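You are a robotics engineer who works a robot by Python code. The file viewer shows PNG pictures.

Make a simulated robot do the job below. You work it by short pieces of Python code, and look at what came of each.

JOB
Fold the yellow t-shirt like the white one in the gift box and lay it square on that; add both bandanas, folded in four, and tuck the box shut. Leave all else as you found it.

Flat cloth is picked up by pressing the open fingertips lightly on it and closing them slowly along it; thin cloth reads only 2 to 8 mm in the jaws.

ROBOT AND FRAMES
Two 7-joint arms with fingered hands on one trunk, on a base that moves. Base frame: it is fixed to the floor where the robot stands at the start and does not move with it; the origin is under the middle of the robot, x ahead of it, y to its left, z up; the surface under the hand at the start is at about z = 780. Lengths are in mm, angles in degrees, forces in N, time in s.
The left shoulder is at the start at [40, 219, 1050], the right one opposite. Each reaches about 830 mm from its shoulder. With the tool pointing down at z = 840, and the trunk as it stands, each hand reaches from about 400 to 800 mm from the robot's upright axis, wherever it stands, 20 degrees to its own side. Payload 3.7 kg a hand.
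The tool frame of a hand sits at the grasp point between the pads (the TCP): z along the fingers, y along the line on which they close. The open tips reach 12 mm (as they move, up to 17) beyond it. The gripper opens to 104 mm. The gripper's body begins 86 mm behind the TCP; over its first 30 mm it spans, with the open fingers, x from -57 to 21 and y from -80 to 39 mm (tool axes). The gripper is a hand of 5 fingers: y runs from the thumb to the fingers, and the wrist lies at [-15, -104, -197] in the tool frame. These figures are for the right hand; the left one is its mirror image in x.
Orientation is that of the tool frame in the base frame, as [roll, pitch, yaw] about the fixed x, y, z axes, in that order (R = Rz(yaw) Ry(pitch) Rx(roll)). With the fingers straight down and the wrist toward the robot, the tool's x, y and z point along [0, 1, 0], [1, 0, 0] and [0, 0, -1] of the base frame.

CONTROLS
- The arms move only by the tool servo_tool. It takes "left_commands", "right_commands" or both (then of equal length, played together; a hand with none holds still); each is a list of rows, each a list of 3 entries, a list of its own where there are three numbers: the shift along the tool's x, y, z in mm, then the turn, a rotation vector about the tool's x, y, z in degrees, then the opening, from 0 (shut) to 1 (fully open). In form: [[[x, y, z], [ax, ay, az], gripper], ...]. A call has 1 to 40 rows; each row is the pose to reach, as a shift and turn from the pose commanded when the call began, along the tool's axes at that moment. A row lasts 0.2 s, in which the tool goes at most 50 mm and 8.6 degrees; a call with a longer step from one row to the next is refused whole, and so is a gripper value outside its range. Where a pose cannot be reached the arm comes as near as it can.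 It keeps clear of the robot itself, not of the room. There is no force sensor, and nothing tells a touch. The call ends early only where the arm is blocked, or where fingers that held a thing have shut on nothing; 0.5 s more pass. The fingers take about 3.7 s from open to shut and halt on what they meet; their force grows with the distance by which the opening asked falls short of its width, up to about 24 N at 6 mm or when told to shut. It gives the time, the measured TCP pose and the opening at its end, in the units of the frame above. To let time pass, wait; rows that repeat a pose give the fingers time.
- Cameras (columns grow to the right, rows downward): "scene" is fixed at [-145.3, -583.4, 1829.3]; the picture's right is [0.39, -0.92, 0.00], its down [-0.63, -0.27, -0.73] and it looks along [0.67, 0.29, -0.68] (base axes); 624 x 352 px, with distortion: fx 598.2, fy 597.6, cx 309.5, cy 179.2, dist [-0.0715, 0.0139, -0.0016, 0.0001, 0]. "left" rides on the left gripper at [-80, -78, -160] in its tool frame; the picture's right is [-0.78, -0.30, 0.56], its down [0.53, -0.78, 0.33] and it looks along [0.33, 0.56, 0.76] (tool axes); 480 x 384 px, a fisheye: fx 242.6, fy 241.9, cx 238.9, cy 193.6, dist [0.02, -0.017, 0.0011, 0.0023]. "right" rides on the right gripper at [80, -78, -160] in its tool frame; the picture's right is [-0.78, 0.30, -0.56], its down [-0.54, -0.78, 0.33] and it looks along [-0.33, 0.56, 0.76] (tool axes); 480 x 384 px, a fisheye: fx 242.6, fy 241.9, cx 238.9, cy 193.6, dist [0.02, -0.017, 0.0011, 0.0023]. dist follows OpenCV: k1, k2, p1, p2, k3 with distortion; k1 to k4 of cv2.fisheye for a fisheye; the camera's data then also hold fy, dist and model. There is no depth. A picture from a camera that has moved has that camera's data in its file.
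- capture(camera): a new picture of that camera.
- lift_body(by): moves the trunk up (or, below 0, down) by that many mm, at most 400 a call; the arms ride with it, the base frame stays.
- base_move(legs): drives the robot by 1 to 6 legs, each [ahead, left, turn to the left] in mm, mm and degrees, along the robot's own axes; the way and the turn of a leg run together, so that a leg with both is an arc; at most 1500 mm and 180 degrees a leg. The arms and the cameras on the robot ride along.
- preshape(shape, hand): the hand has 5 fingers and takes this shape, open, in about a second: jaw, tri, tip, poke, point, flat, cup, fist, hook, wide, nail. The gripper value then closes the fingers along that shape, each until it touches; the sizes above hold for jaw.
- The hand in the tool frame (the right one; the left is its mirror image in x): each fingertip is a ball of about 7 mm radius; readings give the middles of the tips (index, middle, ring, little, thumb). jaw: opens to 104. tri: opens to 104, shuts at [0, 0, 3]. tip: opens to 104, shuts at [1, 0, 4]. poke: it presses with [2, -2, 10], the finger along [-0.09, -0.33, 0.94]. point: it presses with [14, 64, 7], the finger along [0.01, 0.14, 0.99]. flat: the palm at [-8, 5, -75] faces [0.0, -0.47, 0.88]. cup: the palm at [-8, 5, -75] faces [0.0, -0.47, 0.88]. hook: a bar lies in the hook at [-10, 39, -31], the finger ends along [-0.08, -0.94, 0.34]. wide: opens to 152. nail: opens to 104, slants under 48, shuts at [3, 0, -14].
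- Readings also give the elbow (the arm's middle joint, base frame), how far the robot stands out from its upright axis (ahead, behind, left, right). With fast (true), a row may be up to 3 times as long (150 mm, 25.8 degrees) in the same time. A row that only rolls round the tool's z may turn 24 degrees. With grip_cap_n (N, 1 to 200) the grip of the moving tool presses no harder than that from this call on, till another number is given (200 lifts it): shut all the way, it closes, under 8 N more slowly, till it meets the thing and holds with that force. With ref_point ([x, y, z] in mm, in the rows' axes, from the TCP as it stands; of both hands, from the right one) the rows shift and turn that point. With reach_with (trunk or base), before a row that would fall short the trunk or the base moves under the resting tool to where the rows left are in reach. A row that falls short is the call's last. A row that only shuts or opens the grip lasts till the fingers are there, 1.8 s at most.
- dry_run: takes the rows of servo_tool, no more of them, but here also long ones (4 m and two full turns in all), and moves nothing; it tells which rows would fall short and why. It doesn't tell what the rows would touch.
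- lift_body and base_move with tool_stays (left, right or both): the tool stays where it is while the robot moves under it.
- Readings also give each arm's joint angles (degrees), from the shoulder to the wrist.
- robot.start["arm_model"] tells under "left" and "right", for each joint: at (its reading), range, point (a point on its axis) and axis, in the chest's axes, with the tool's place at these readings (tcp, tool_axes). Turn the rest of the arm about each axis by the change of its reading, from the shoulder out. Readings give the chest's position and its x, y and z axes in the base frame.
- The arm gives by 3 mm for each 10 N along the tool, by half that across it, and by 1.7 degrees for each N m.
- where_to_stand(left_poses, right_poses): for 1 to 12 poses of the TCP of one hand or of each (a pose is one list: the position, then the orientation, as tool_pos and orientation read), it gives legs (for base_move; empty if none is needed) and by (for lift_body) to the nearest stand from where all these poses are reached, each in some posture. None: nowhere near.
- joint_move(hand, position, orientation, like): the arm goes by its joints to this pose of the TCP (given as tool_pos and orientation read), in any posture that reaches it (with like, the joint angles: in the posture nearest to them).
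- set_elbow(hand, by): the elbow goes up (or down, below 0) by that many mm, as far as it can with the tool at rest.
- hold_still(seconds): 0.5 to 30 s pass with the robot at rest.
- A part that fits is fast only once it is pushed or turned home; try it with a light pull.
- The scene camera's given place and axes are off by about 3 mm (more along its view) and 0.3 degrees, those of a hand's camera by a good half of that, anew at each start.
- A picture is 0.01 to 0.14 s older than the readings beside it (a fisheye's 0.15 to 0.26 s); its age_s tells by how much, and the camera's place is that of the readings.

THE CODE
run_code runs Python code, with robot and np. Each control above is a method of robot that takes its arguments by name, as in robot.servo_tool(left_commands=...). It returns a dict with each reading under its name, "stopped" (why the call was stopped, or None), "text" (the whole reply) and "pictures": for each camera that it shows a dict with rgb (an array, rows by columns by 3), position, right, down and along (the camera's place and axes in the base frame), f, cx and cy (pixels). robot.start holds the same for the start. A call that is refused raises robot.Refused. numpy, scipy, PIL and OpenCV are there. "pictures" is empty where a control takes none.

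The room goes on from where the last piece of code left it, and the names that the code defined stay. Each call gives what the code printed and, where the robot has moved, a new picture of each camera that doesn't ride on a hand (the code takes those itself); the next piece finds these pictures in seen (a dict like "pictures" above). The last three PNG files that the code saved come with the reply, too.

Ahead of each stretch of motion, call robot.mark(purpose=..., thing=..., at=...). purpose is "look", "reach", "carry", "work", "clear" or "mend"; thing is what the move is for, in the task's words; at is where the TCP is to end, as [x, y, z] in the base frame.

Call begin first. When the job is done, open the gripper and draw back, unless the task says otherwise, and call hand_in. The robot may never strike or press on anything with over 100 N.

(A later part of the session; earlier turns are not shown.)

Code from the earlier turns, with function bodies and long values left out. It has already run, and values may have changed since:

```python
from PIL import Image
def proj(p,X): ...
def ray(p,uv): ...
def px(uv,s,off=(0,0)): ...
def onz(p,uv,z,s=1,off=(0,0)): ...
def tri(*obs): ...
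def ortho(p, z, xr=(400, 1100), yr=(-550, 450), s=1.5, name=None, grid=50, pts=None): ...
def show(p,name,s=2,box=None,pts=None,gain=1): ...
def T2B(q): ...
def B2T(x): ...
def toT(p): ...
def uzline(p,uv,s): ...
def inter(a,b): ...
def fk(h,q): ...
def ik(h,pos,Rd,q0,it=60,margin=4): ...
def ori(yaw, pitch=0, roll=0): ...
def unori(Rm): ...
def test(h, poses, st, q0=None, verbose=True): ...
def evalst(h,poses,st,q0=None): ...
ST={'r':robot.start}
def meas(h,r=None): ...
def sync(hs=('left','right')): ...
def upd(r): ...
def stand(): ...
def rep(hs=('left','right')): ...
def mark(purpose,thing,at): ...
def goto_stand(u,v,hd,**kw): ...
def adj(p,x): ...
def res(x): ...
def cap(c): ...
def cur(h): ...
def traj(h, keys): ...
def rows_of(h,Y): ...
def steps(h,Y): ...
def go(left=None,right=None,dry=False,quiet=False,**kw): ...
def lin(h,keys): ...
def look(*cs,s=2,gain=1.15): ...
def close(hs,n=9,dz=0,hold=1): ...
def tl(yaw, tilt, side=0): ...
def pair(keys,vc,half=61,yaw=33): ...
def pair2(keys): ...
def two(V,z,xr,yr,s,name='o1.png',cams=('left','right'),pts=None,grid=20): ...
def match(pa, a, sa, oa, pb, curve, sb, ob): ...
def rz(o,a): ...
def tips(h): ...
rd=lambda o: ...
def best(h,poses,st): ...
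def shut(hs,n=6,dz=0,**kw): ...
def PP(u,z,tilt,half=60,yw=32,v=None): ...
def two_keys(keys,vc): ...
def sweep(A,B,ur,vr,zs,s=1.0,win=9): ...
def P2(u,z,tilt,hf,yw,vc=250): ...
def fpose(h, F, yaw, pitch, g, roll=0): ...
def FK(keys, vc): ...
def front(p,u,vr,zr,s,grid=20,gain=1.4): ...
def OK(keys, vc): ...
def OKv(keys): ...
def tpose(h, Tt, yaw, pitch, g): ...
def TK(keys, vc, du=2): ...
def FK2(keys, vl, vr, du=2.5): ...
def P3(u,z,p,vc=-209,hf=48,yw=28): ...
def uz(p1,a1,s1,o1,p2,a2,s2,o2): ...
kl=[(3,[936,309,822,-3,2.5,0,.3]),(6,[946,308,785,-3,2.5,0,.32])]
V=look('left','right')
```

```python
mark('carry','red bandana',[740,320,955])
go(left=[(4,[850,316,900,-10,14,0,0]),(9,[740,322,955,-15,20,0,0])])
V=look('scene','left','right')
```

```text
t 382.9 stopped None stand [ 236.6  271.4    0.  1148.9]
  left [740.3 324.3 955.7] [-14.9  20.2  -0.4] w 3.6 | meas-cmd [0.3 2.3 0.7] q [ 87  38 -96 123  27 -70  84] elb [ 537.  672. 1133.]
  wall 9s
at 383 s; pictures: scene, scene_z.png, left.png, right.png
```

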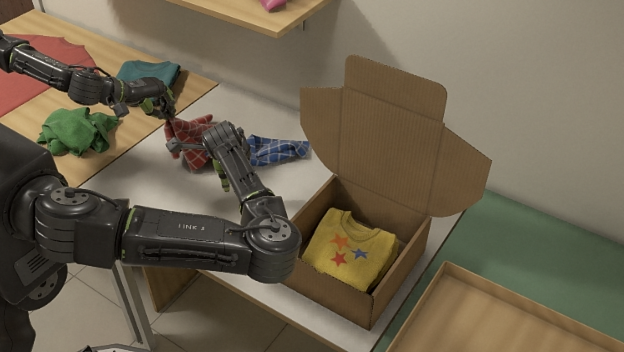

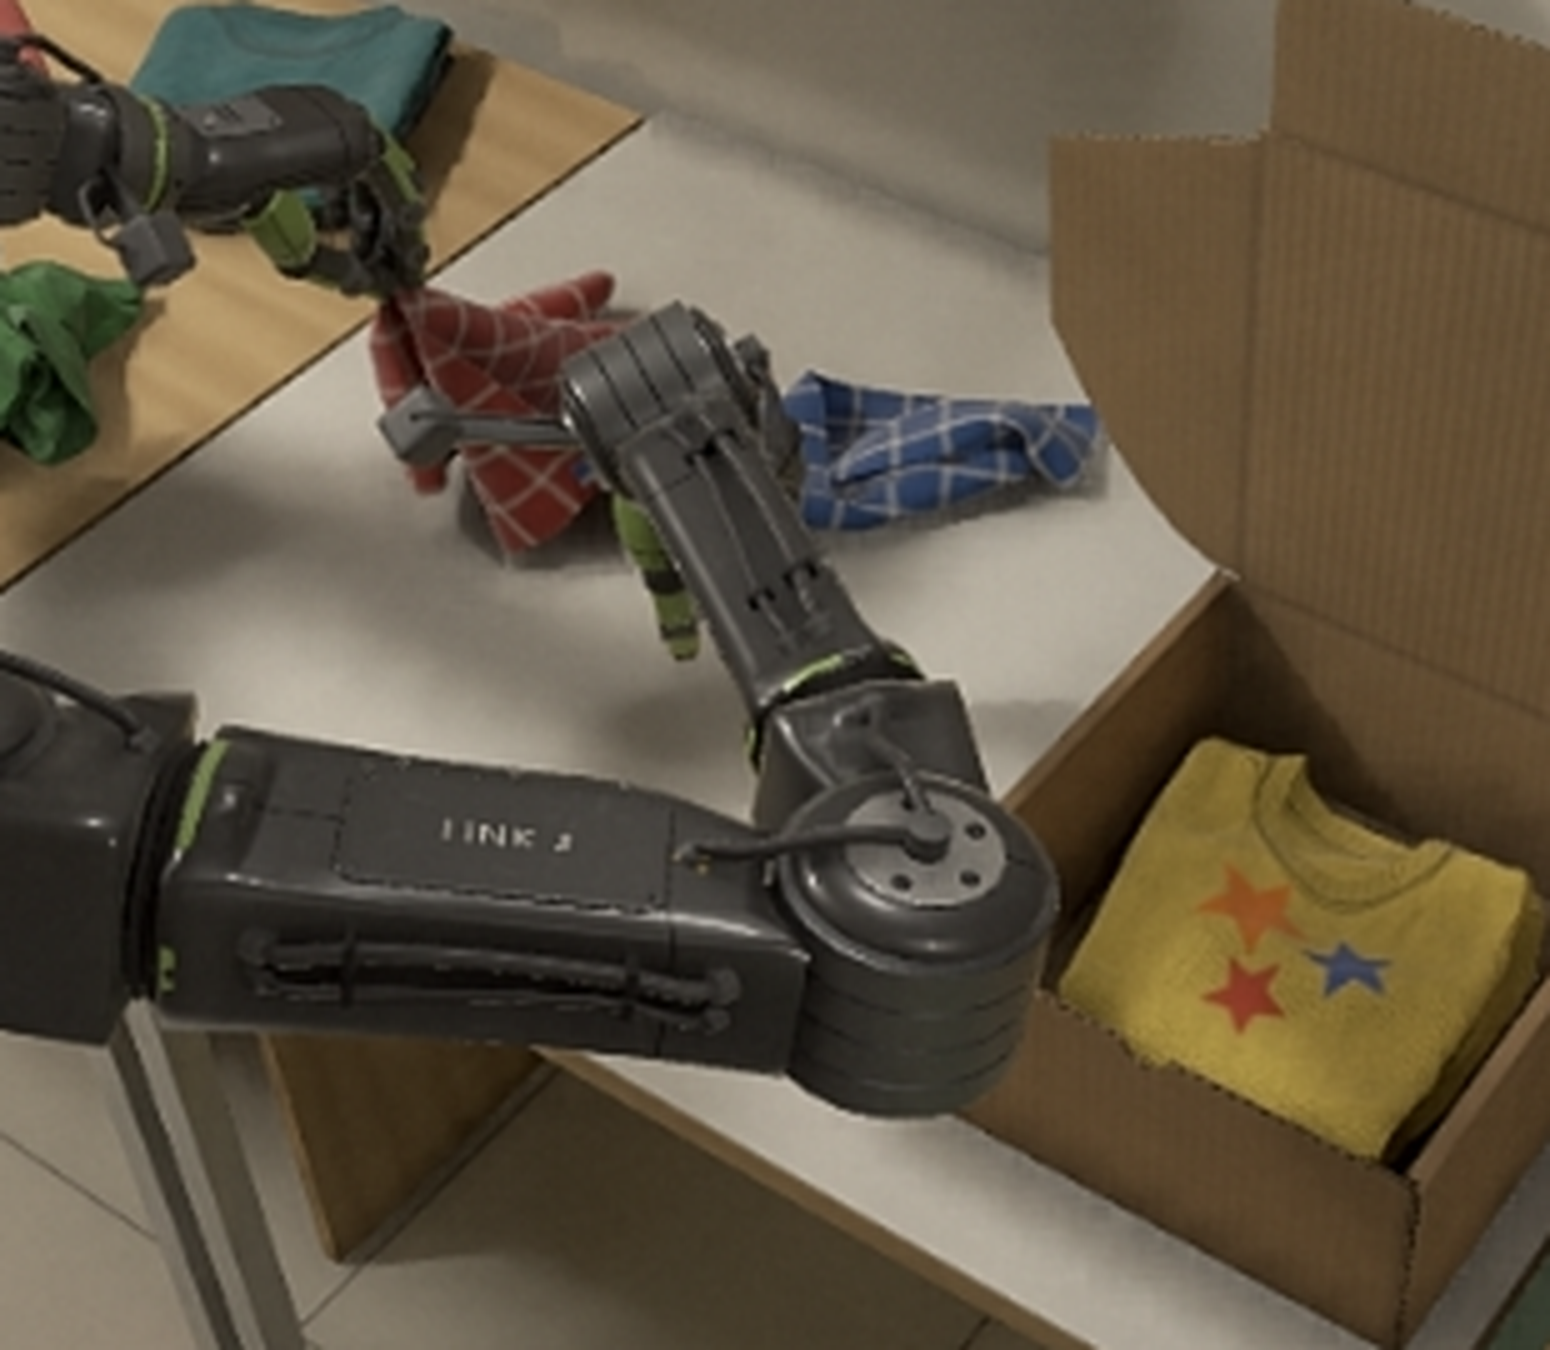

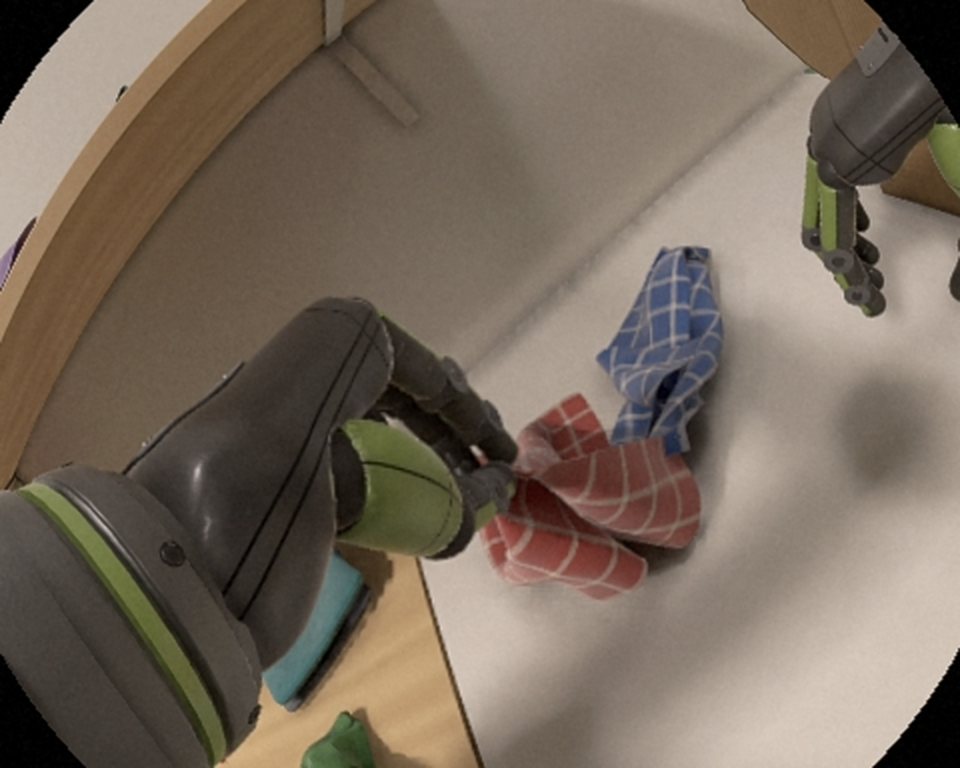

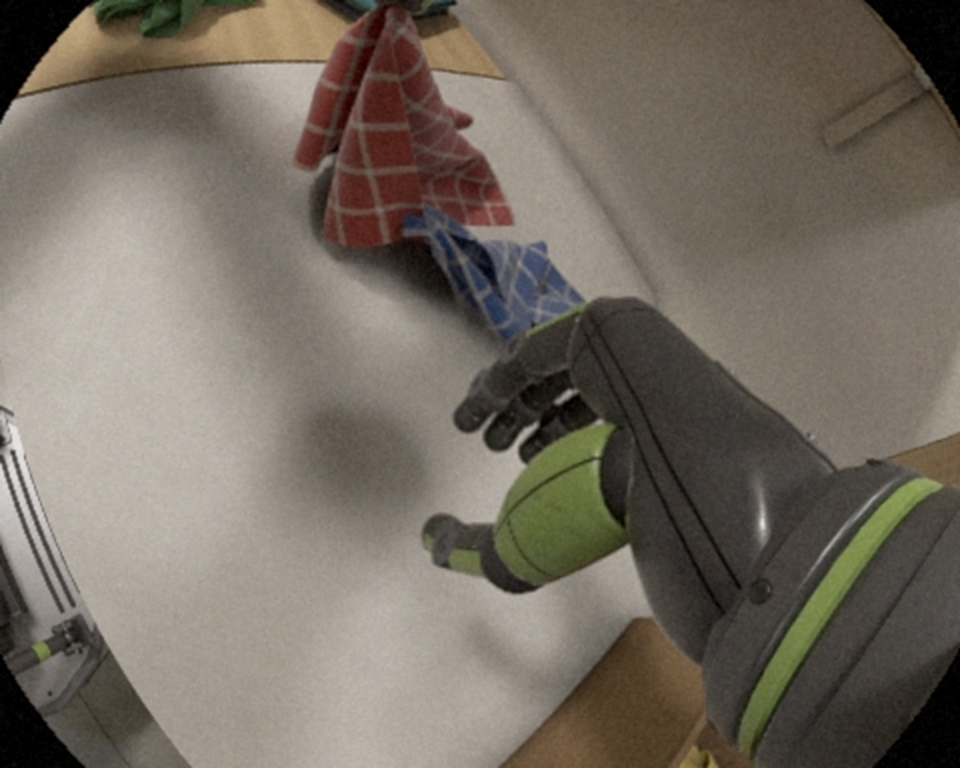

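```python
L=V['left'];R=V['right'];S=V['scene']
show(L,'a.png',8,(230,115,380,310),gain=1.6)
show(R,'b.png',8,(135,0,305,180),gain=1.6)
```

```text
at 383 s; pictures: a.png, b.png
```

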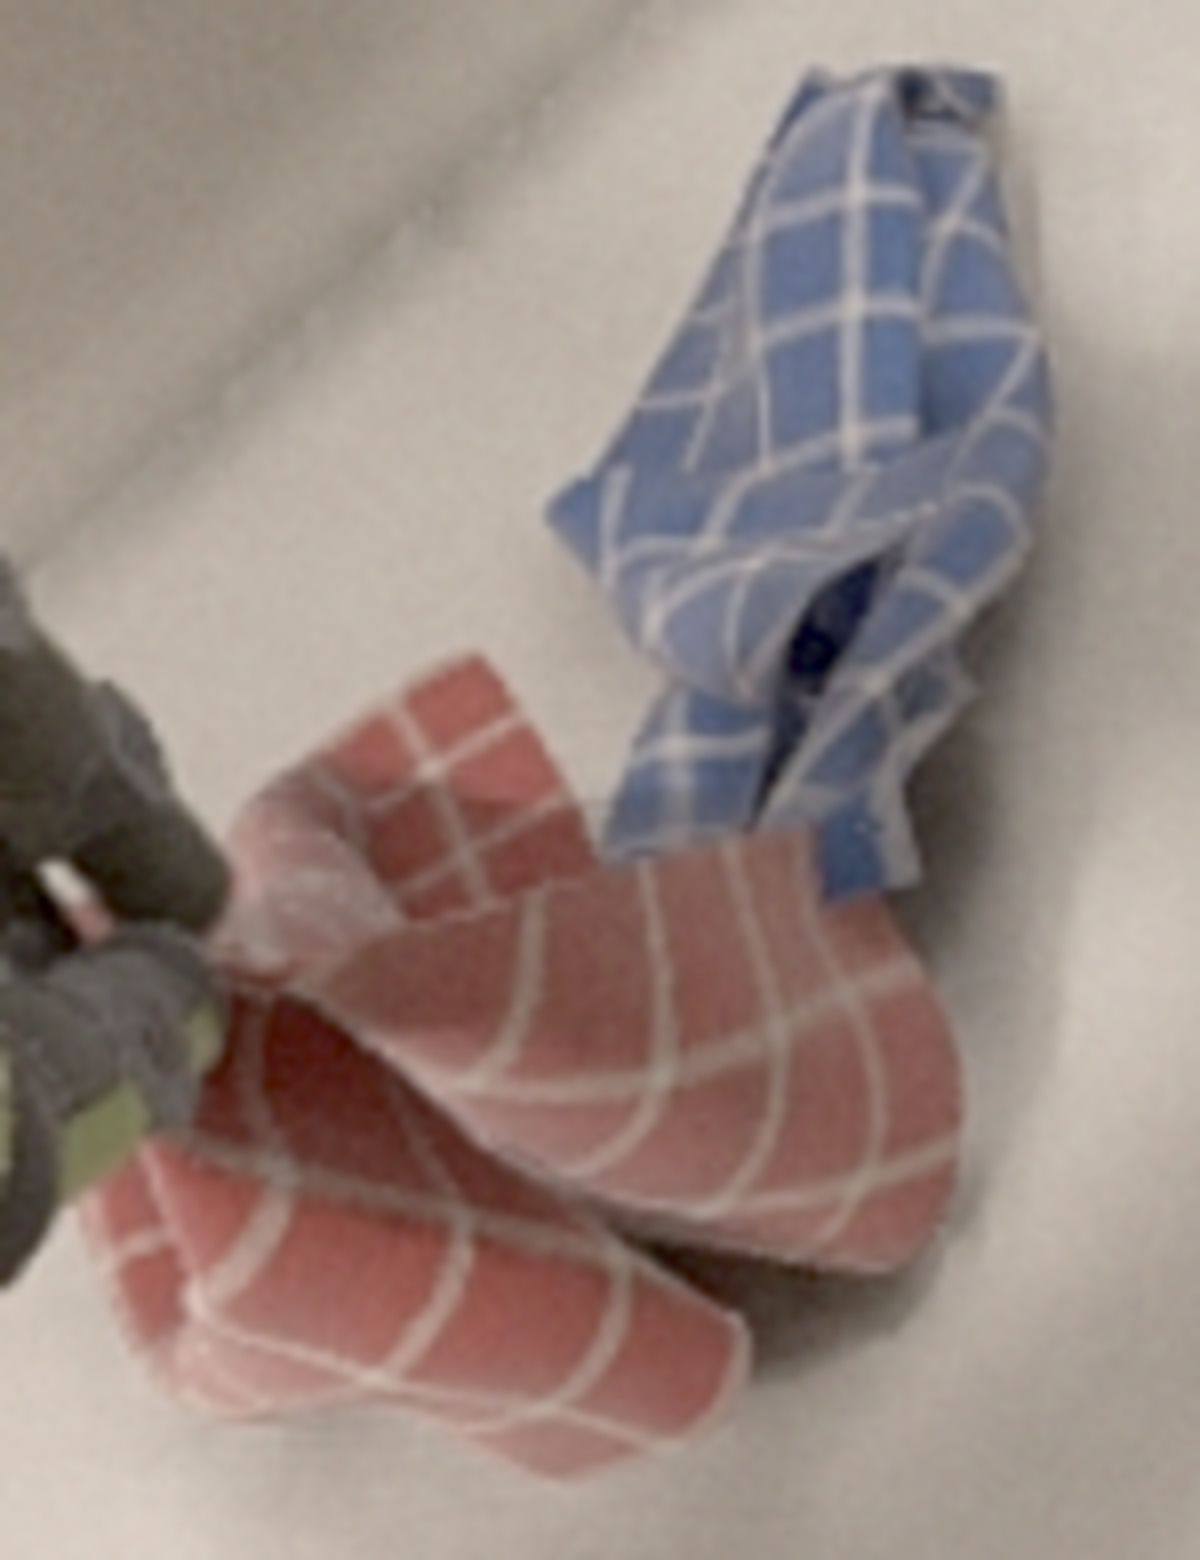

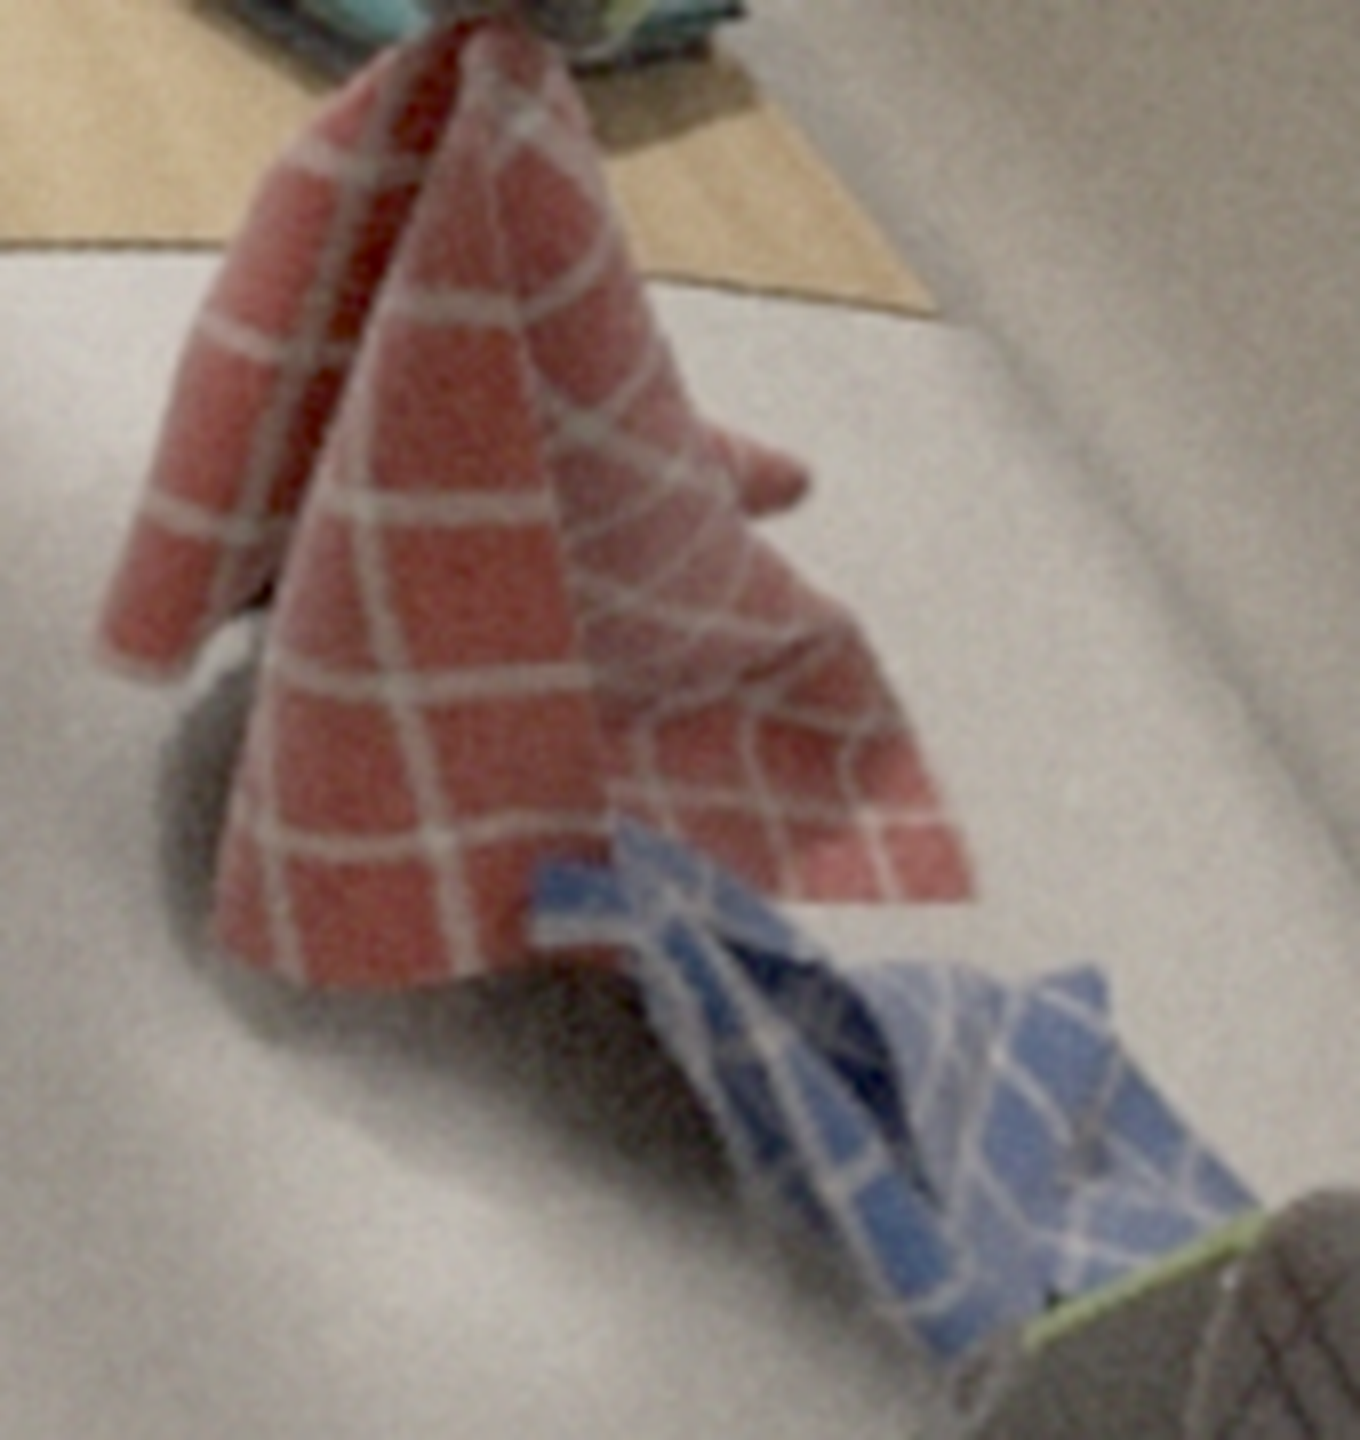

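```python
oa=(230,115);ob=(135,0)
print('snag',tri((L,(822,900),8,oa),(R,(535,870),8,ob)),tri((L,(915,885),8,oa),(R,(530,945),8,ob)))
print('red D',tri((L,(478,655),8,oa),(R,(975,900),8,ob)))
print('red B?',tri((L,(745,1330),8,oa),(R,(130,680),8,ob)))
print('red low',tri((L,(900,1270),8,oa),(R,(240,970),8,ob)))
print('blue pt',tri((L,(548,515),8,oa),(R,(1100,968),8,ob)))
Image.fromarray(np.hstack([ortho(V[c],790,(700,1100),(30,450),1.8,grid=50) for c in ('left','scene')])).save('a.png')
```

```text
snag (array([775.6, 258.8, 844.6]), [0.3, 0.3]) (array([768.6, 247. , 842.2]), [1.1, 1.1])
red D (array([934.5, 268.1, 792.6]), [1.8, 1.8])
red B? (array([728.4, 306.8, 841.2]), [1.5, 1.5])
red low (array([756.4, 286.1, 781.8]), [3.1, 3.1])
blue pt (array([930.5, 236. , 813.8]), [3.2, 3.2])
at 383 s; pictures: a.png
```

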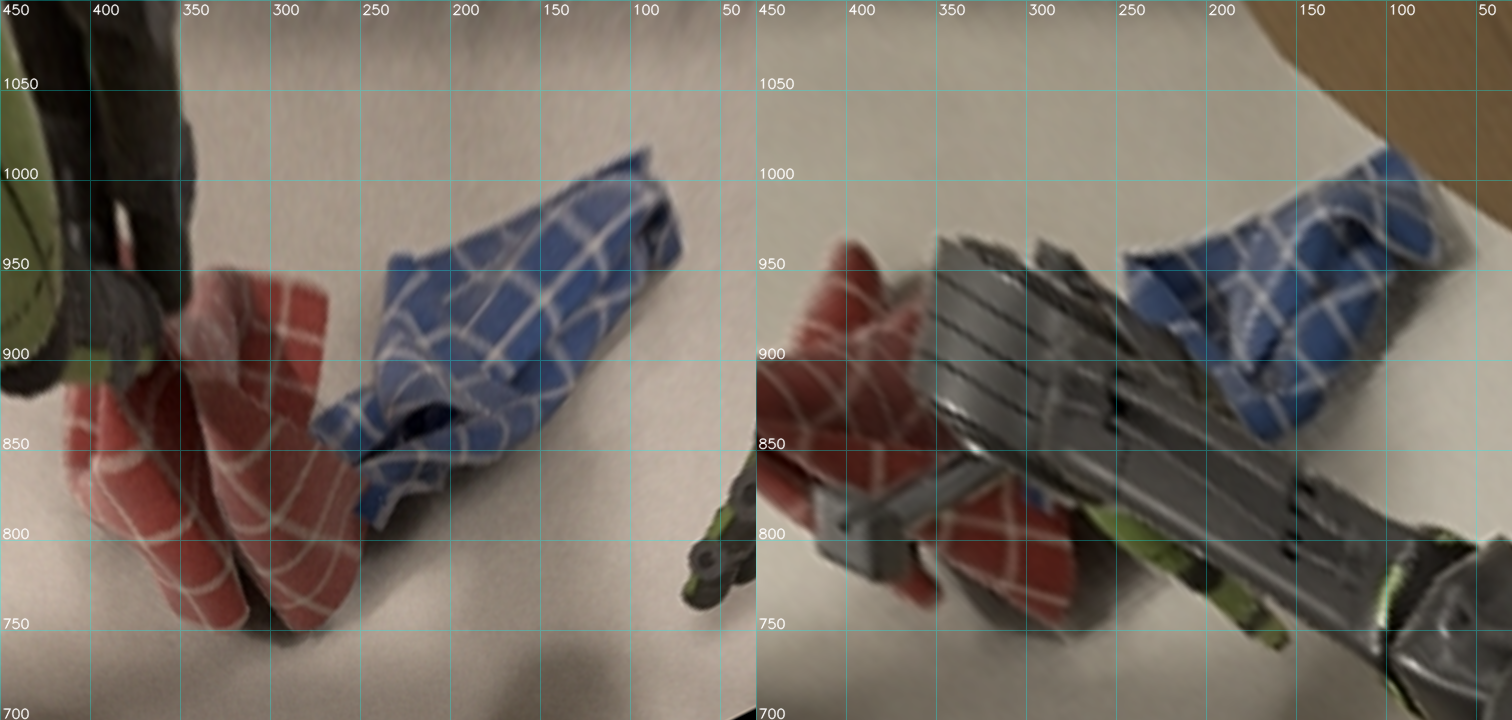

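```python
mark('mend','blue bandana',[868,178,791])
go(right=[(4,[800,150,880,40,2,0,.3]),(7,[862,176,835,43,2,0,.25]),(10,[868,178,791,43,2,0,.25])])
mark('mend','red bandana',[715,355,985])
go(left=[(6,[715,355,985,-15,20,0,0])])
V=look('scene','left','right')
```

```text
t 385.5 stopped None stand [ 236.6  271.4    0.  1149.1]
  right [868.7 180.2 792.5] [42.7  2.  -0.2] w 25.7 | meas-cmd [0.7 2.2 1.5] q [ 67  24 -78  61  77 -43 -10] elb [ 549.  -60. 1037.]
  wall 9s
!! stopped in row 6 (left hand): the held thing left the tool; the commanded pose is now the measured one []
t 387.7 stopped stopped in row 6 (left hand): the held thing left the tool; the commanded pose is now the measured one stand [ 236.6  271.4    0.  1149.1]
  left [715.1 357.5 984.7] [-14.9  20.1  -0.4] w 0.0 | meas-cmd [ 0.1  2.5 -0.3] q [ 90  46 -93 131  32 -72  81] elb [ 510.  706. 1149.]
  wall 10s
at 388 s; pictures: scene, scene_z.png, left.png, right.png
```

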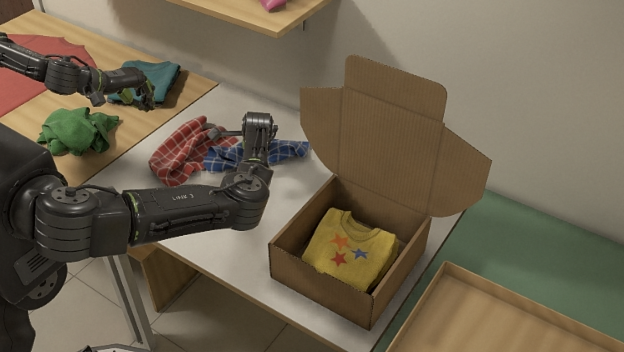

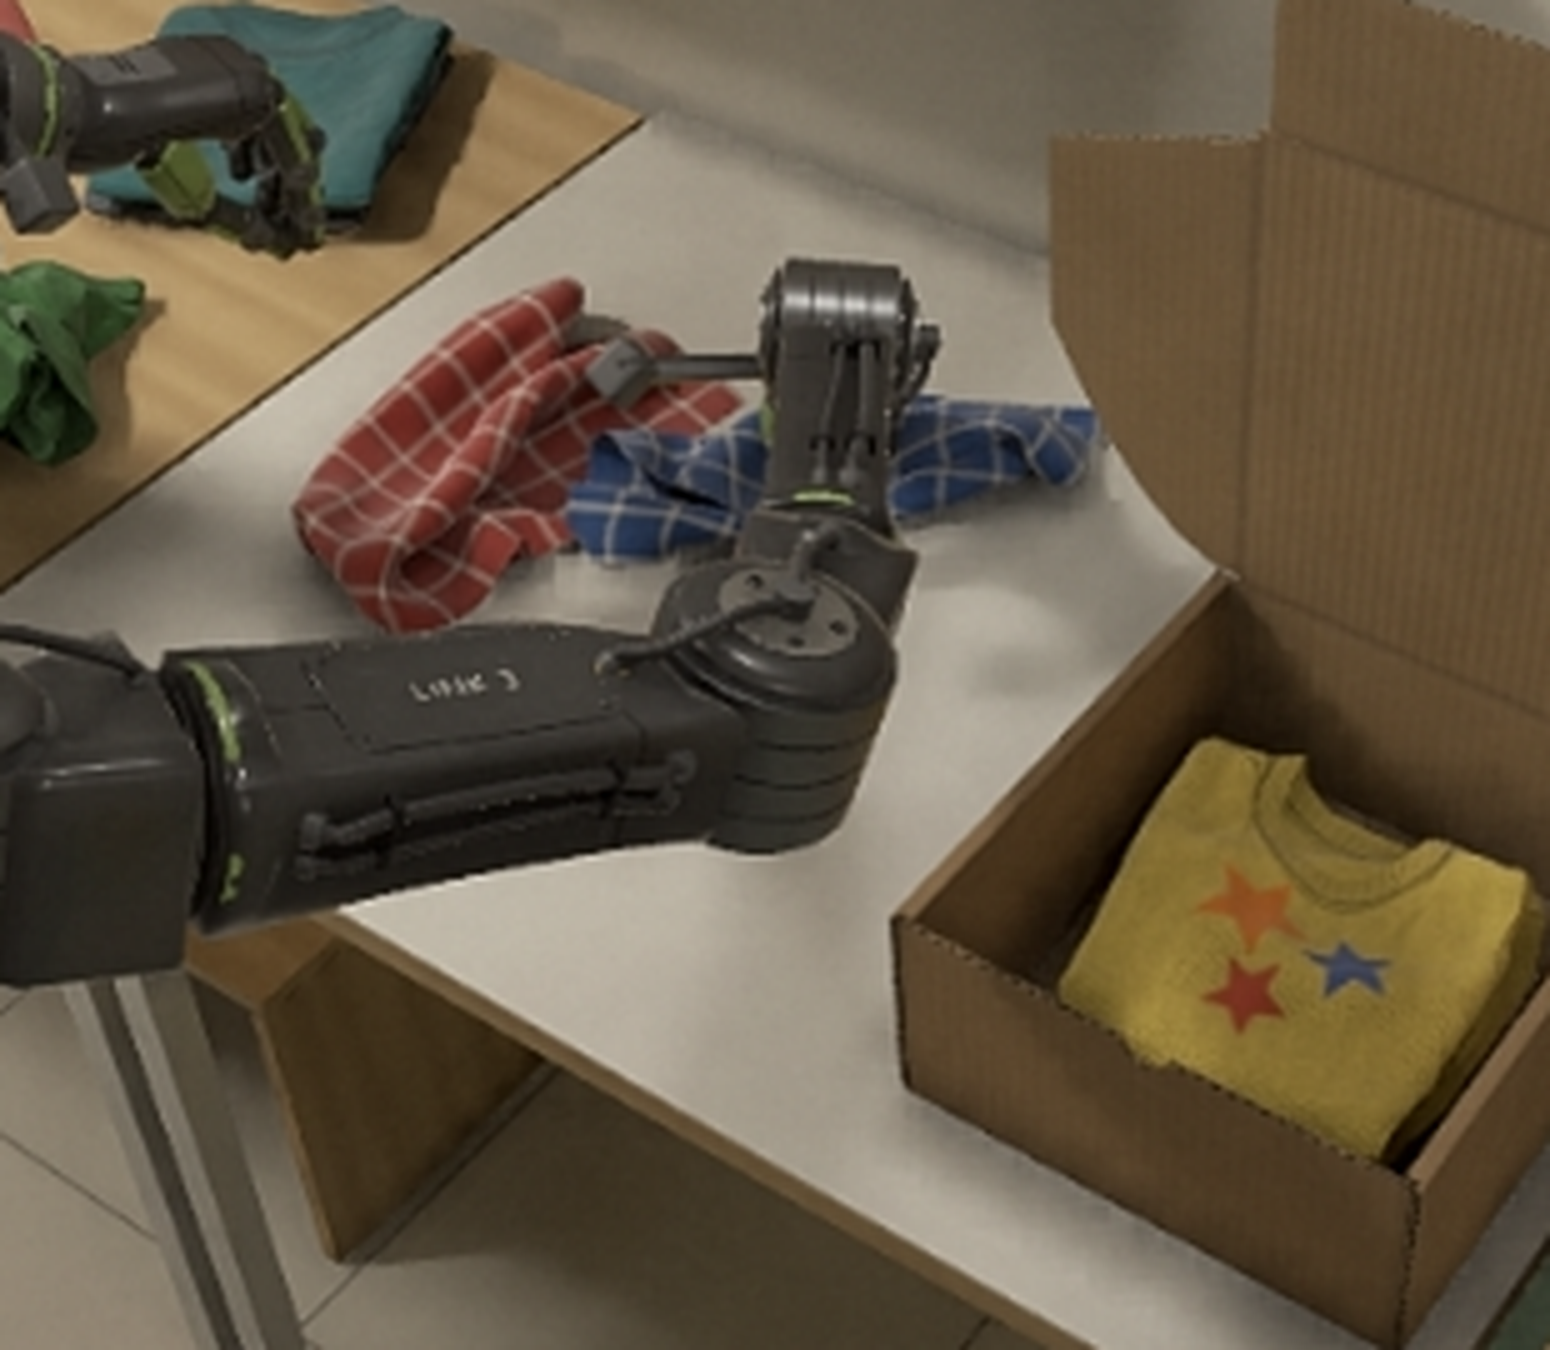

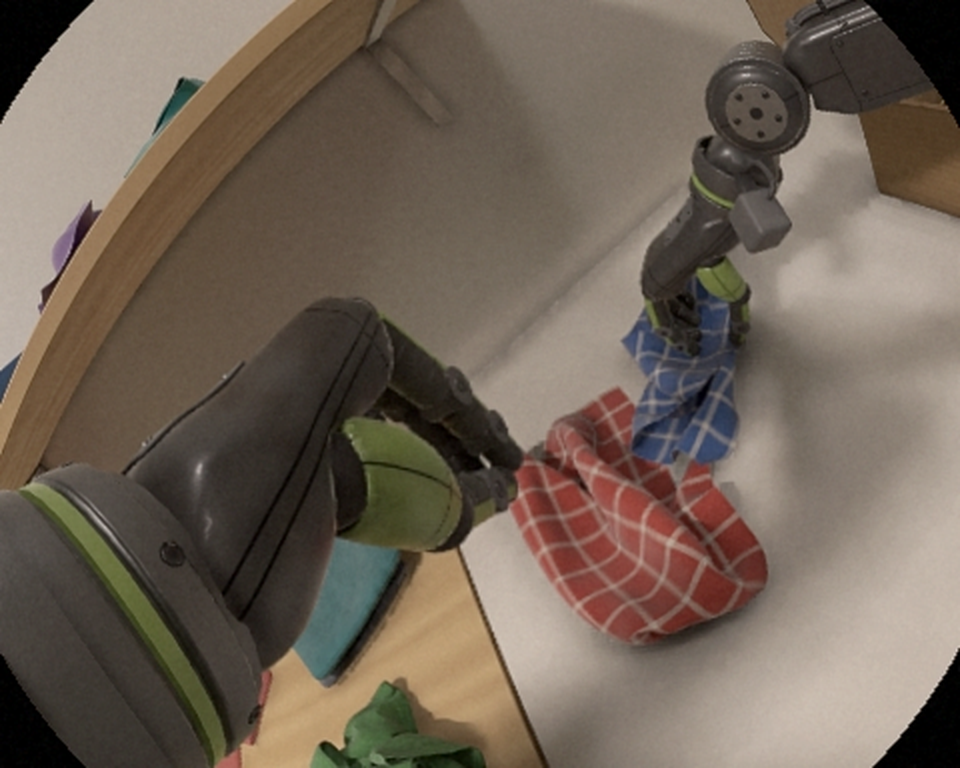

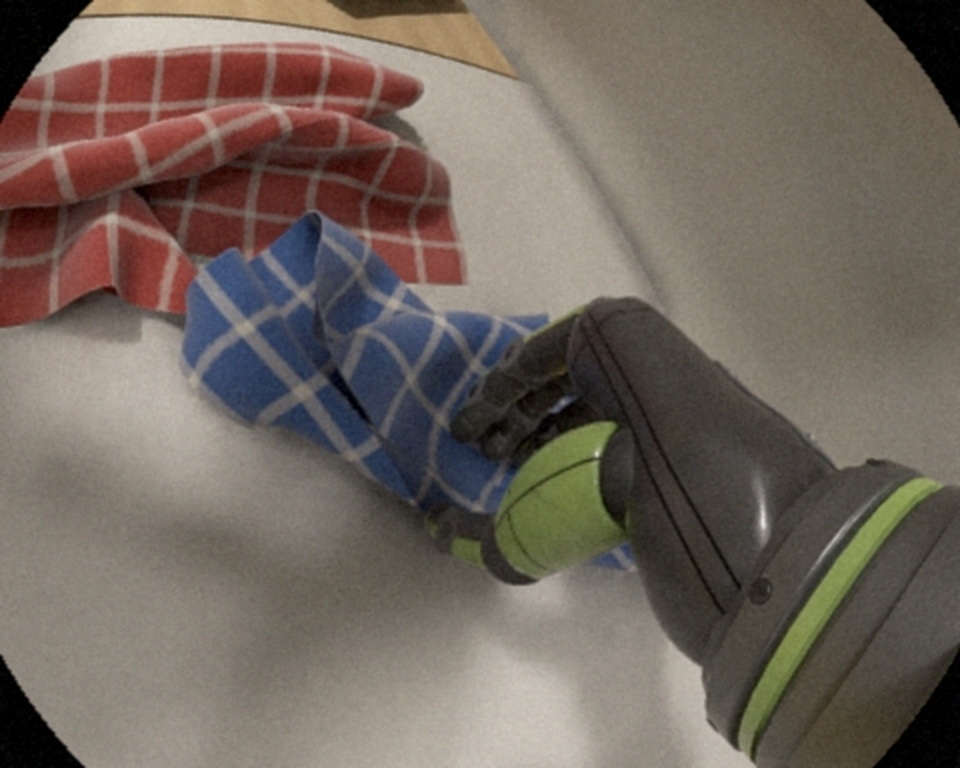

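```python
L=V['left'];R=V['right'];S=V['scene']
show(L,'a.png',9,(245,150,395,330),gain=1.6)
show(R,'b.png',6,(0,10,280,260),gain=1.6)
Image.fromarray(np.hstack([ortho(V[c],785,(620,1020),(130,480),2.2,grid=50) for c in ('left','right')])).save('c.png')
```

```text
at 388 s; pictures: a.png, b.png, c.png
```

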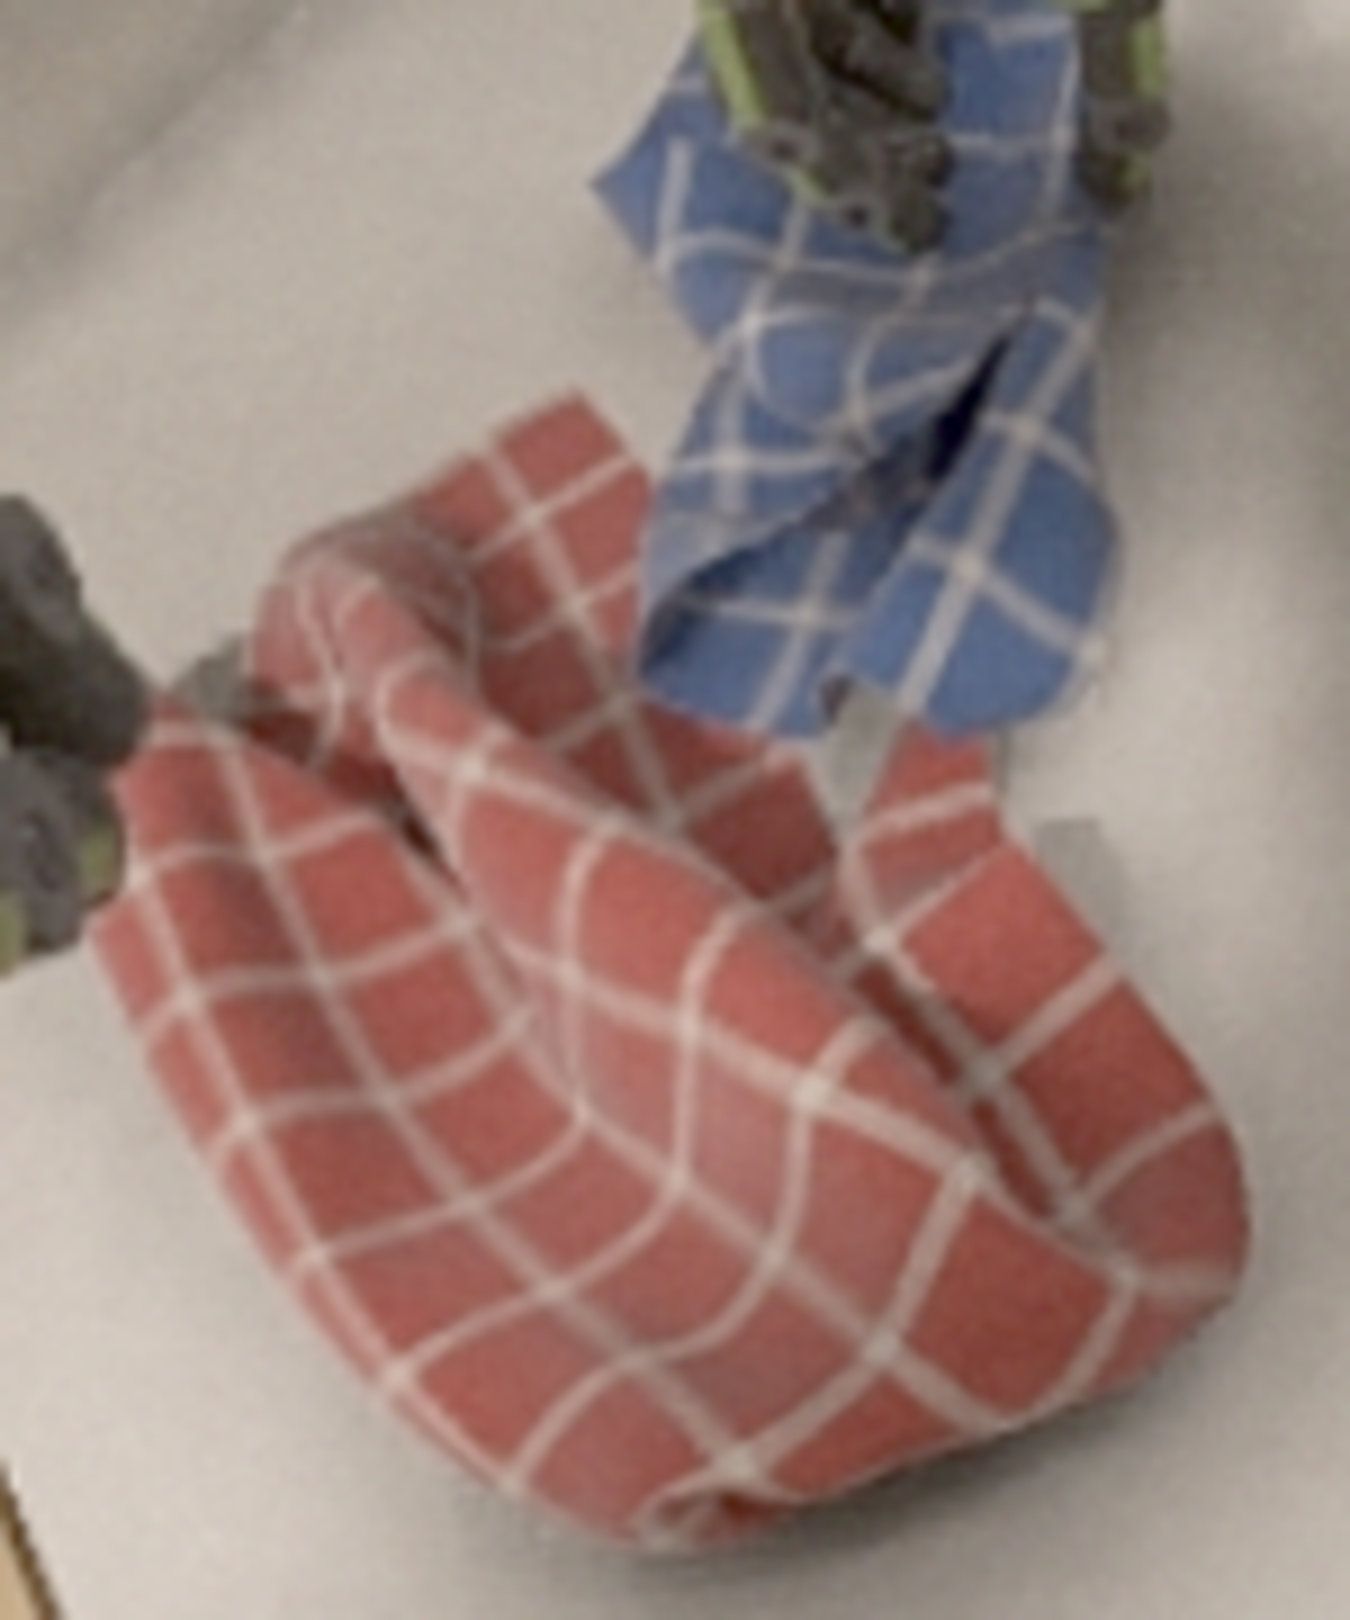

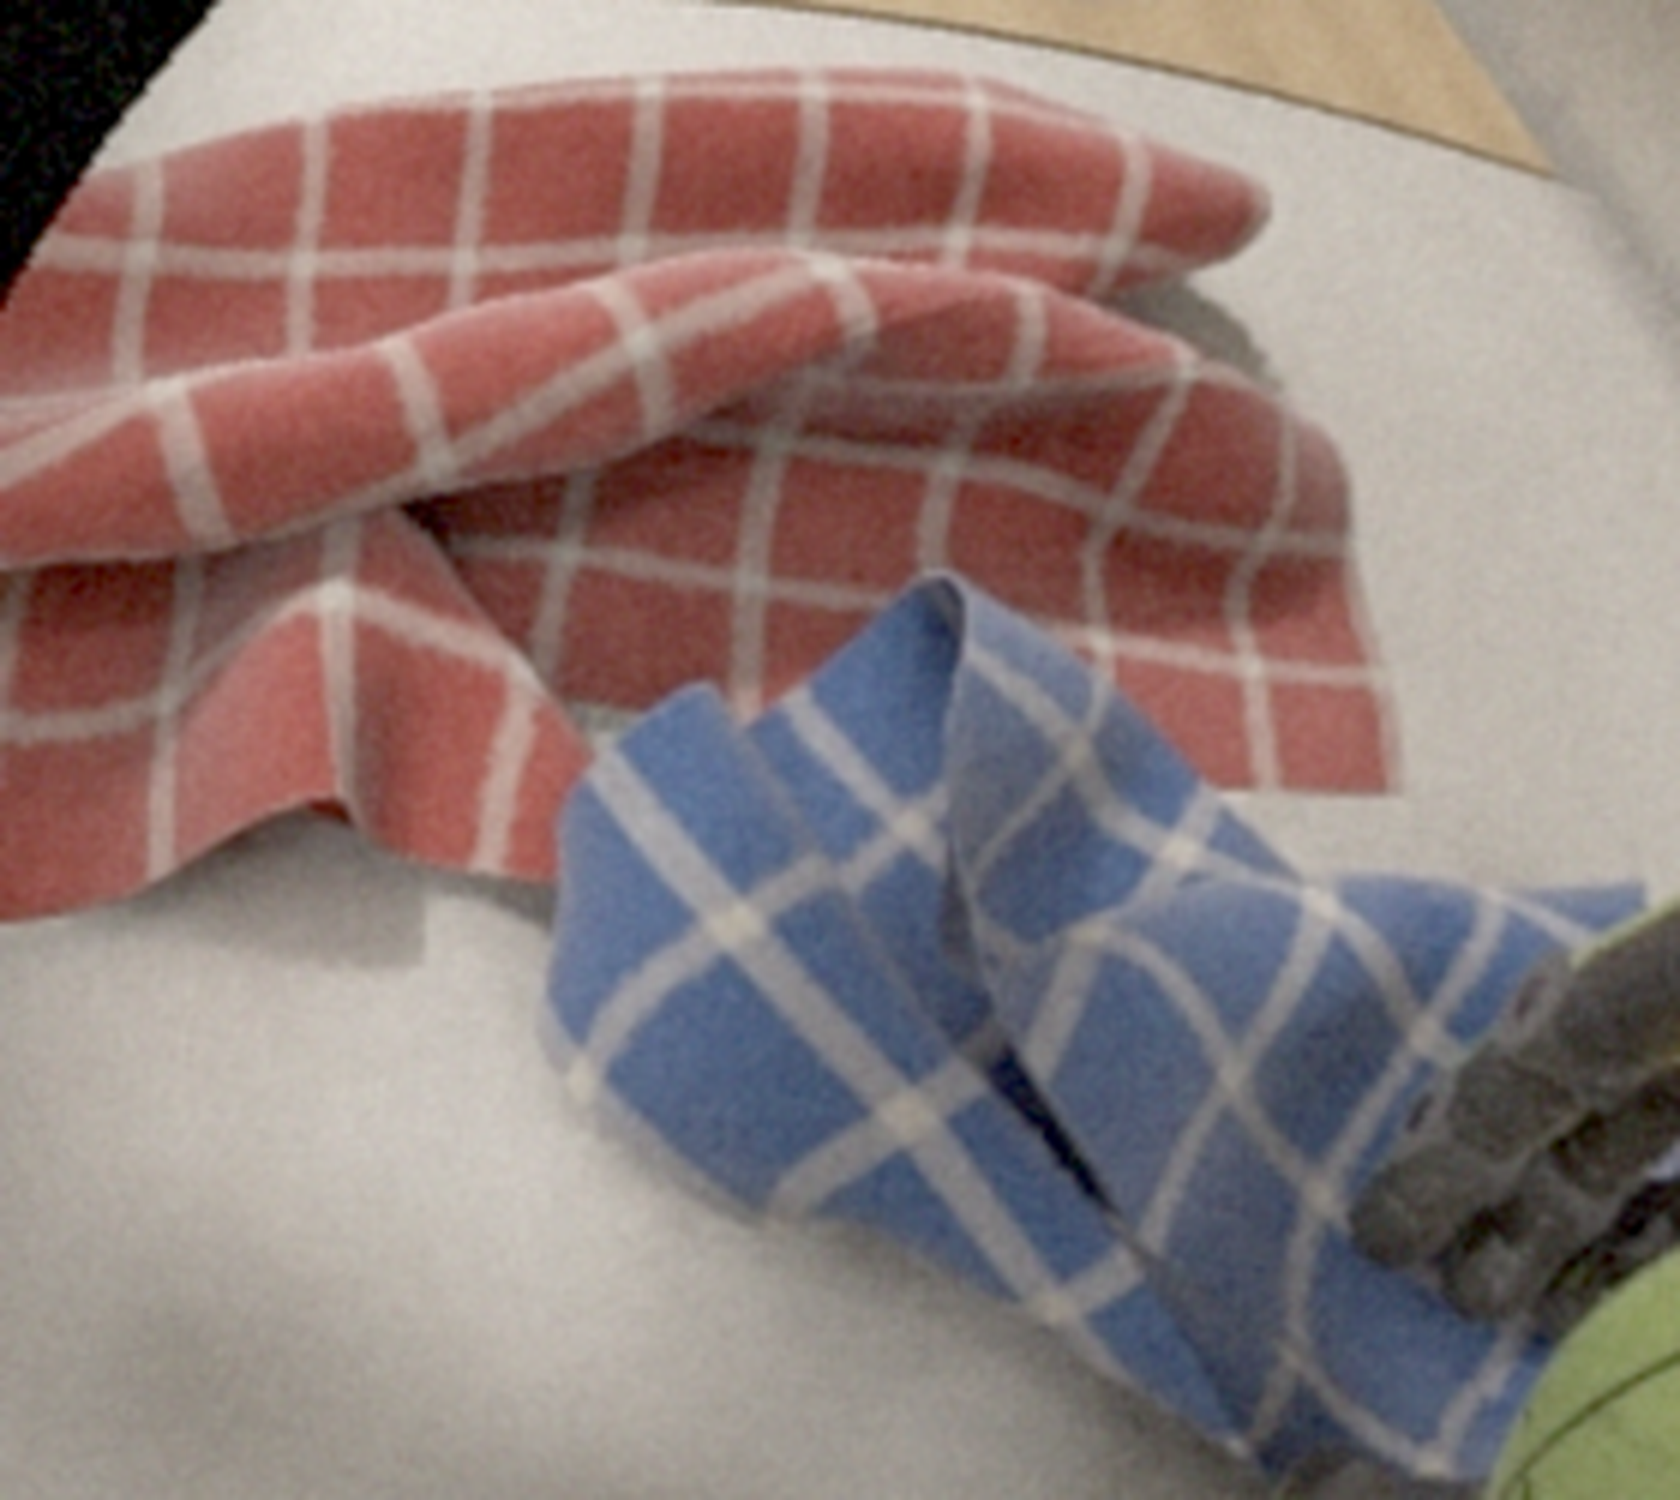

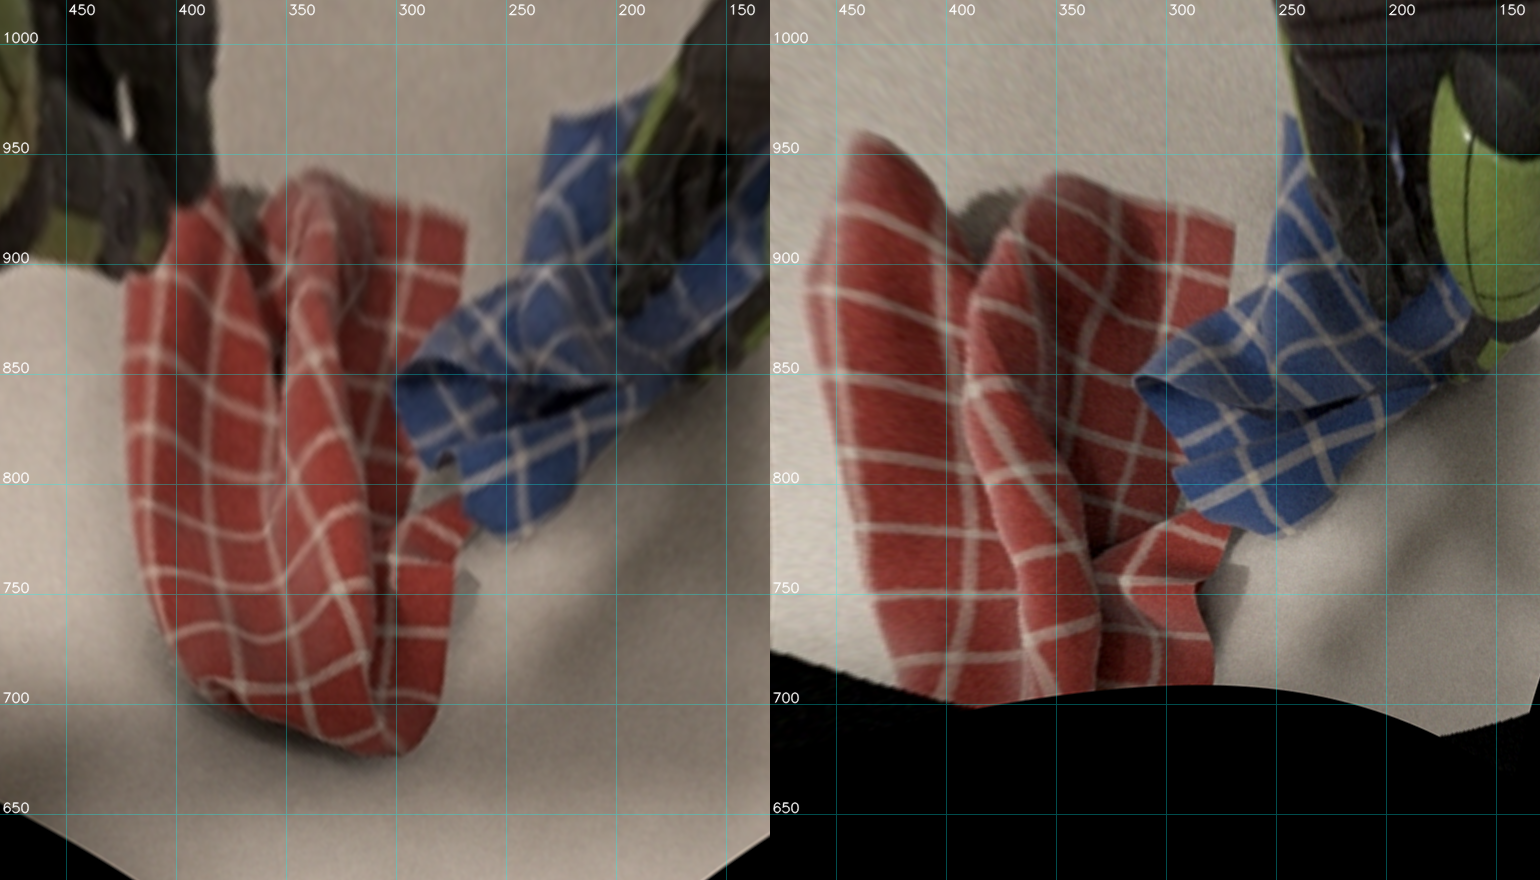

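```python
sync()
mark('mend','red bandana',[733,288,788])
go(left=[(5,[728,305,870,-8,6,0,.1]),(9,[733,289,788,-3,2,0,.1])],right=[(9,[868,179,790,43,2,0,.25])])
mark('mend','blue bandana',[915,150,789])
go(right=[(8,[915,148,789,35,2,0,.25])])
V=look('scene','left','right')
L=V['left'];R=V['right'];S=V['scene']
Image.fromarray(np.hstack([ortho(V[c],785,(620,1020),(130,480),2.2,grid=50) for c in ('left','right')])).save('c.png')
```

```text
t 390.1 stopped None stand [ 236.6  271.4    0.  1149.1]
  left [732.5 288.5 789.8] [-3.   2.1  0.1] w 13.9 | meas-cmd [-0.5 -0.5  1.8] q [  73   21 -100  100   30  -73   90] elb [ 563.  588. 1057.]
  right [868.2 179.4 792.4] [42.8  2.4 -0.2] w 26.4 | meas-cmd [0.2 0.4 2.4] q [ 67  25 -78  62  77 -42 -10] elb [ 548.  -61. 1036.]
  wall 9s
!! stopped in row 3 (left hand): the held thing left the tool; the commanded pose is now the measured one []
t 391.5 stopped stopped in row 3 (left hand): the held thing left the tool; the commanded pose is now the measured one stand [ 236.6  271.4    0.  1149. ]
  right [876.5 174.5 792.4] [41.6  2.4  0.2] w 27.4 | meas-cmd [-38.5  26.5   3.4] q [ 67  24 -77  59  78 -43 -11] elb [ 550.  -57. 1036.]
  wall 7s
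at 392 s; pictures: scene, left.png, right.png, c.png
```

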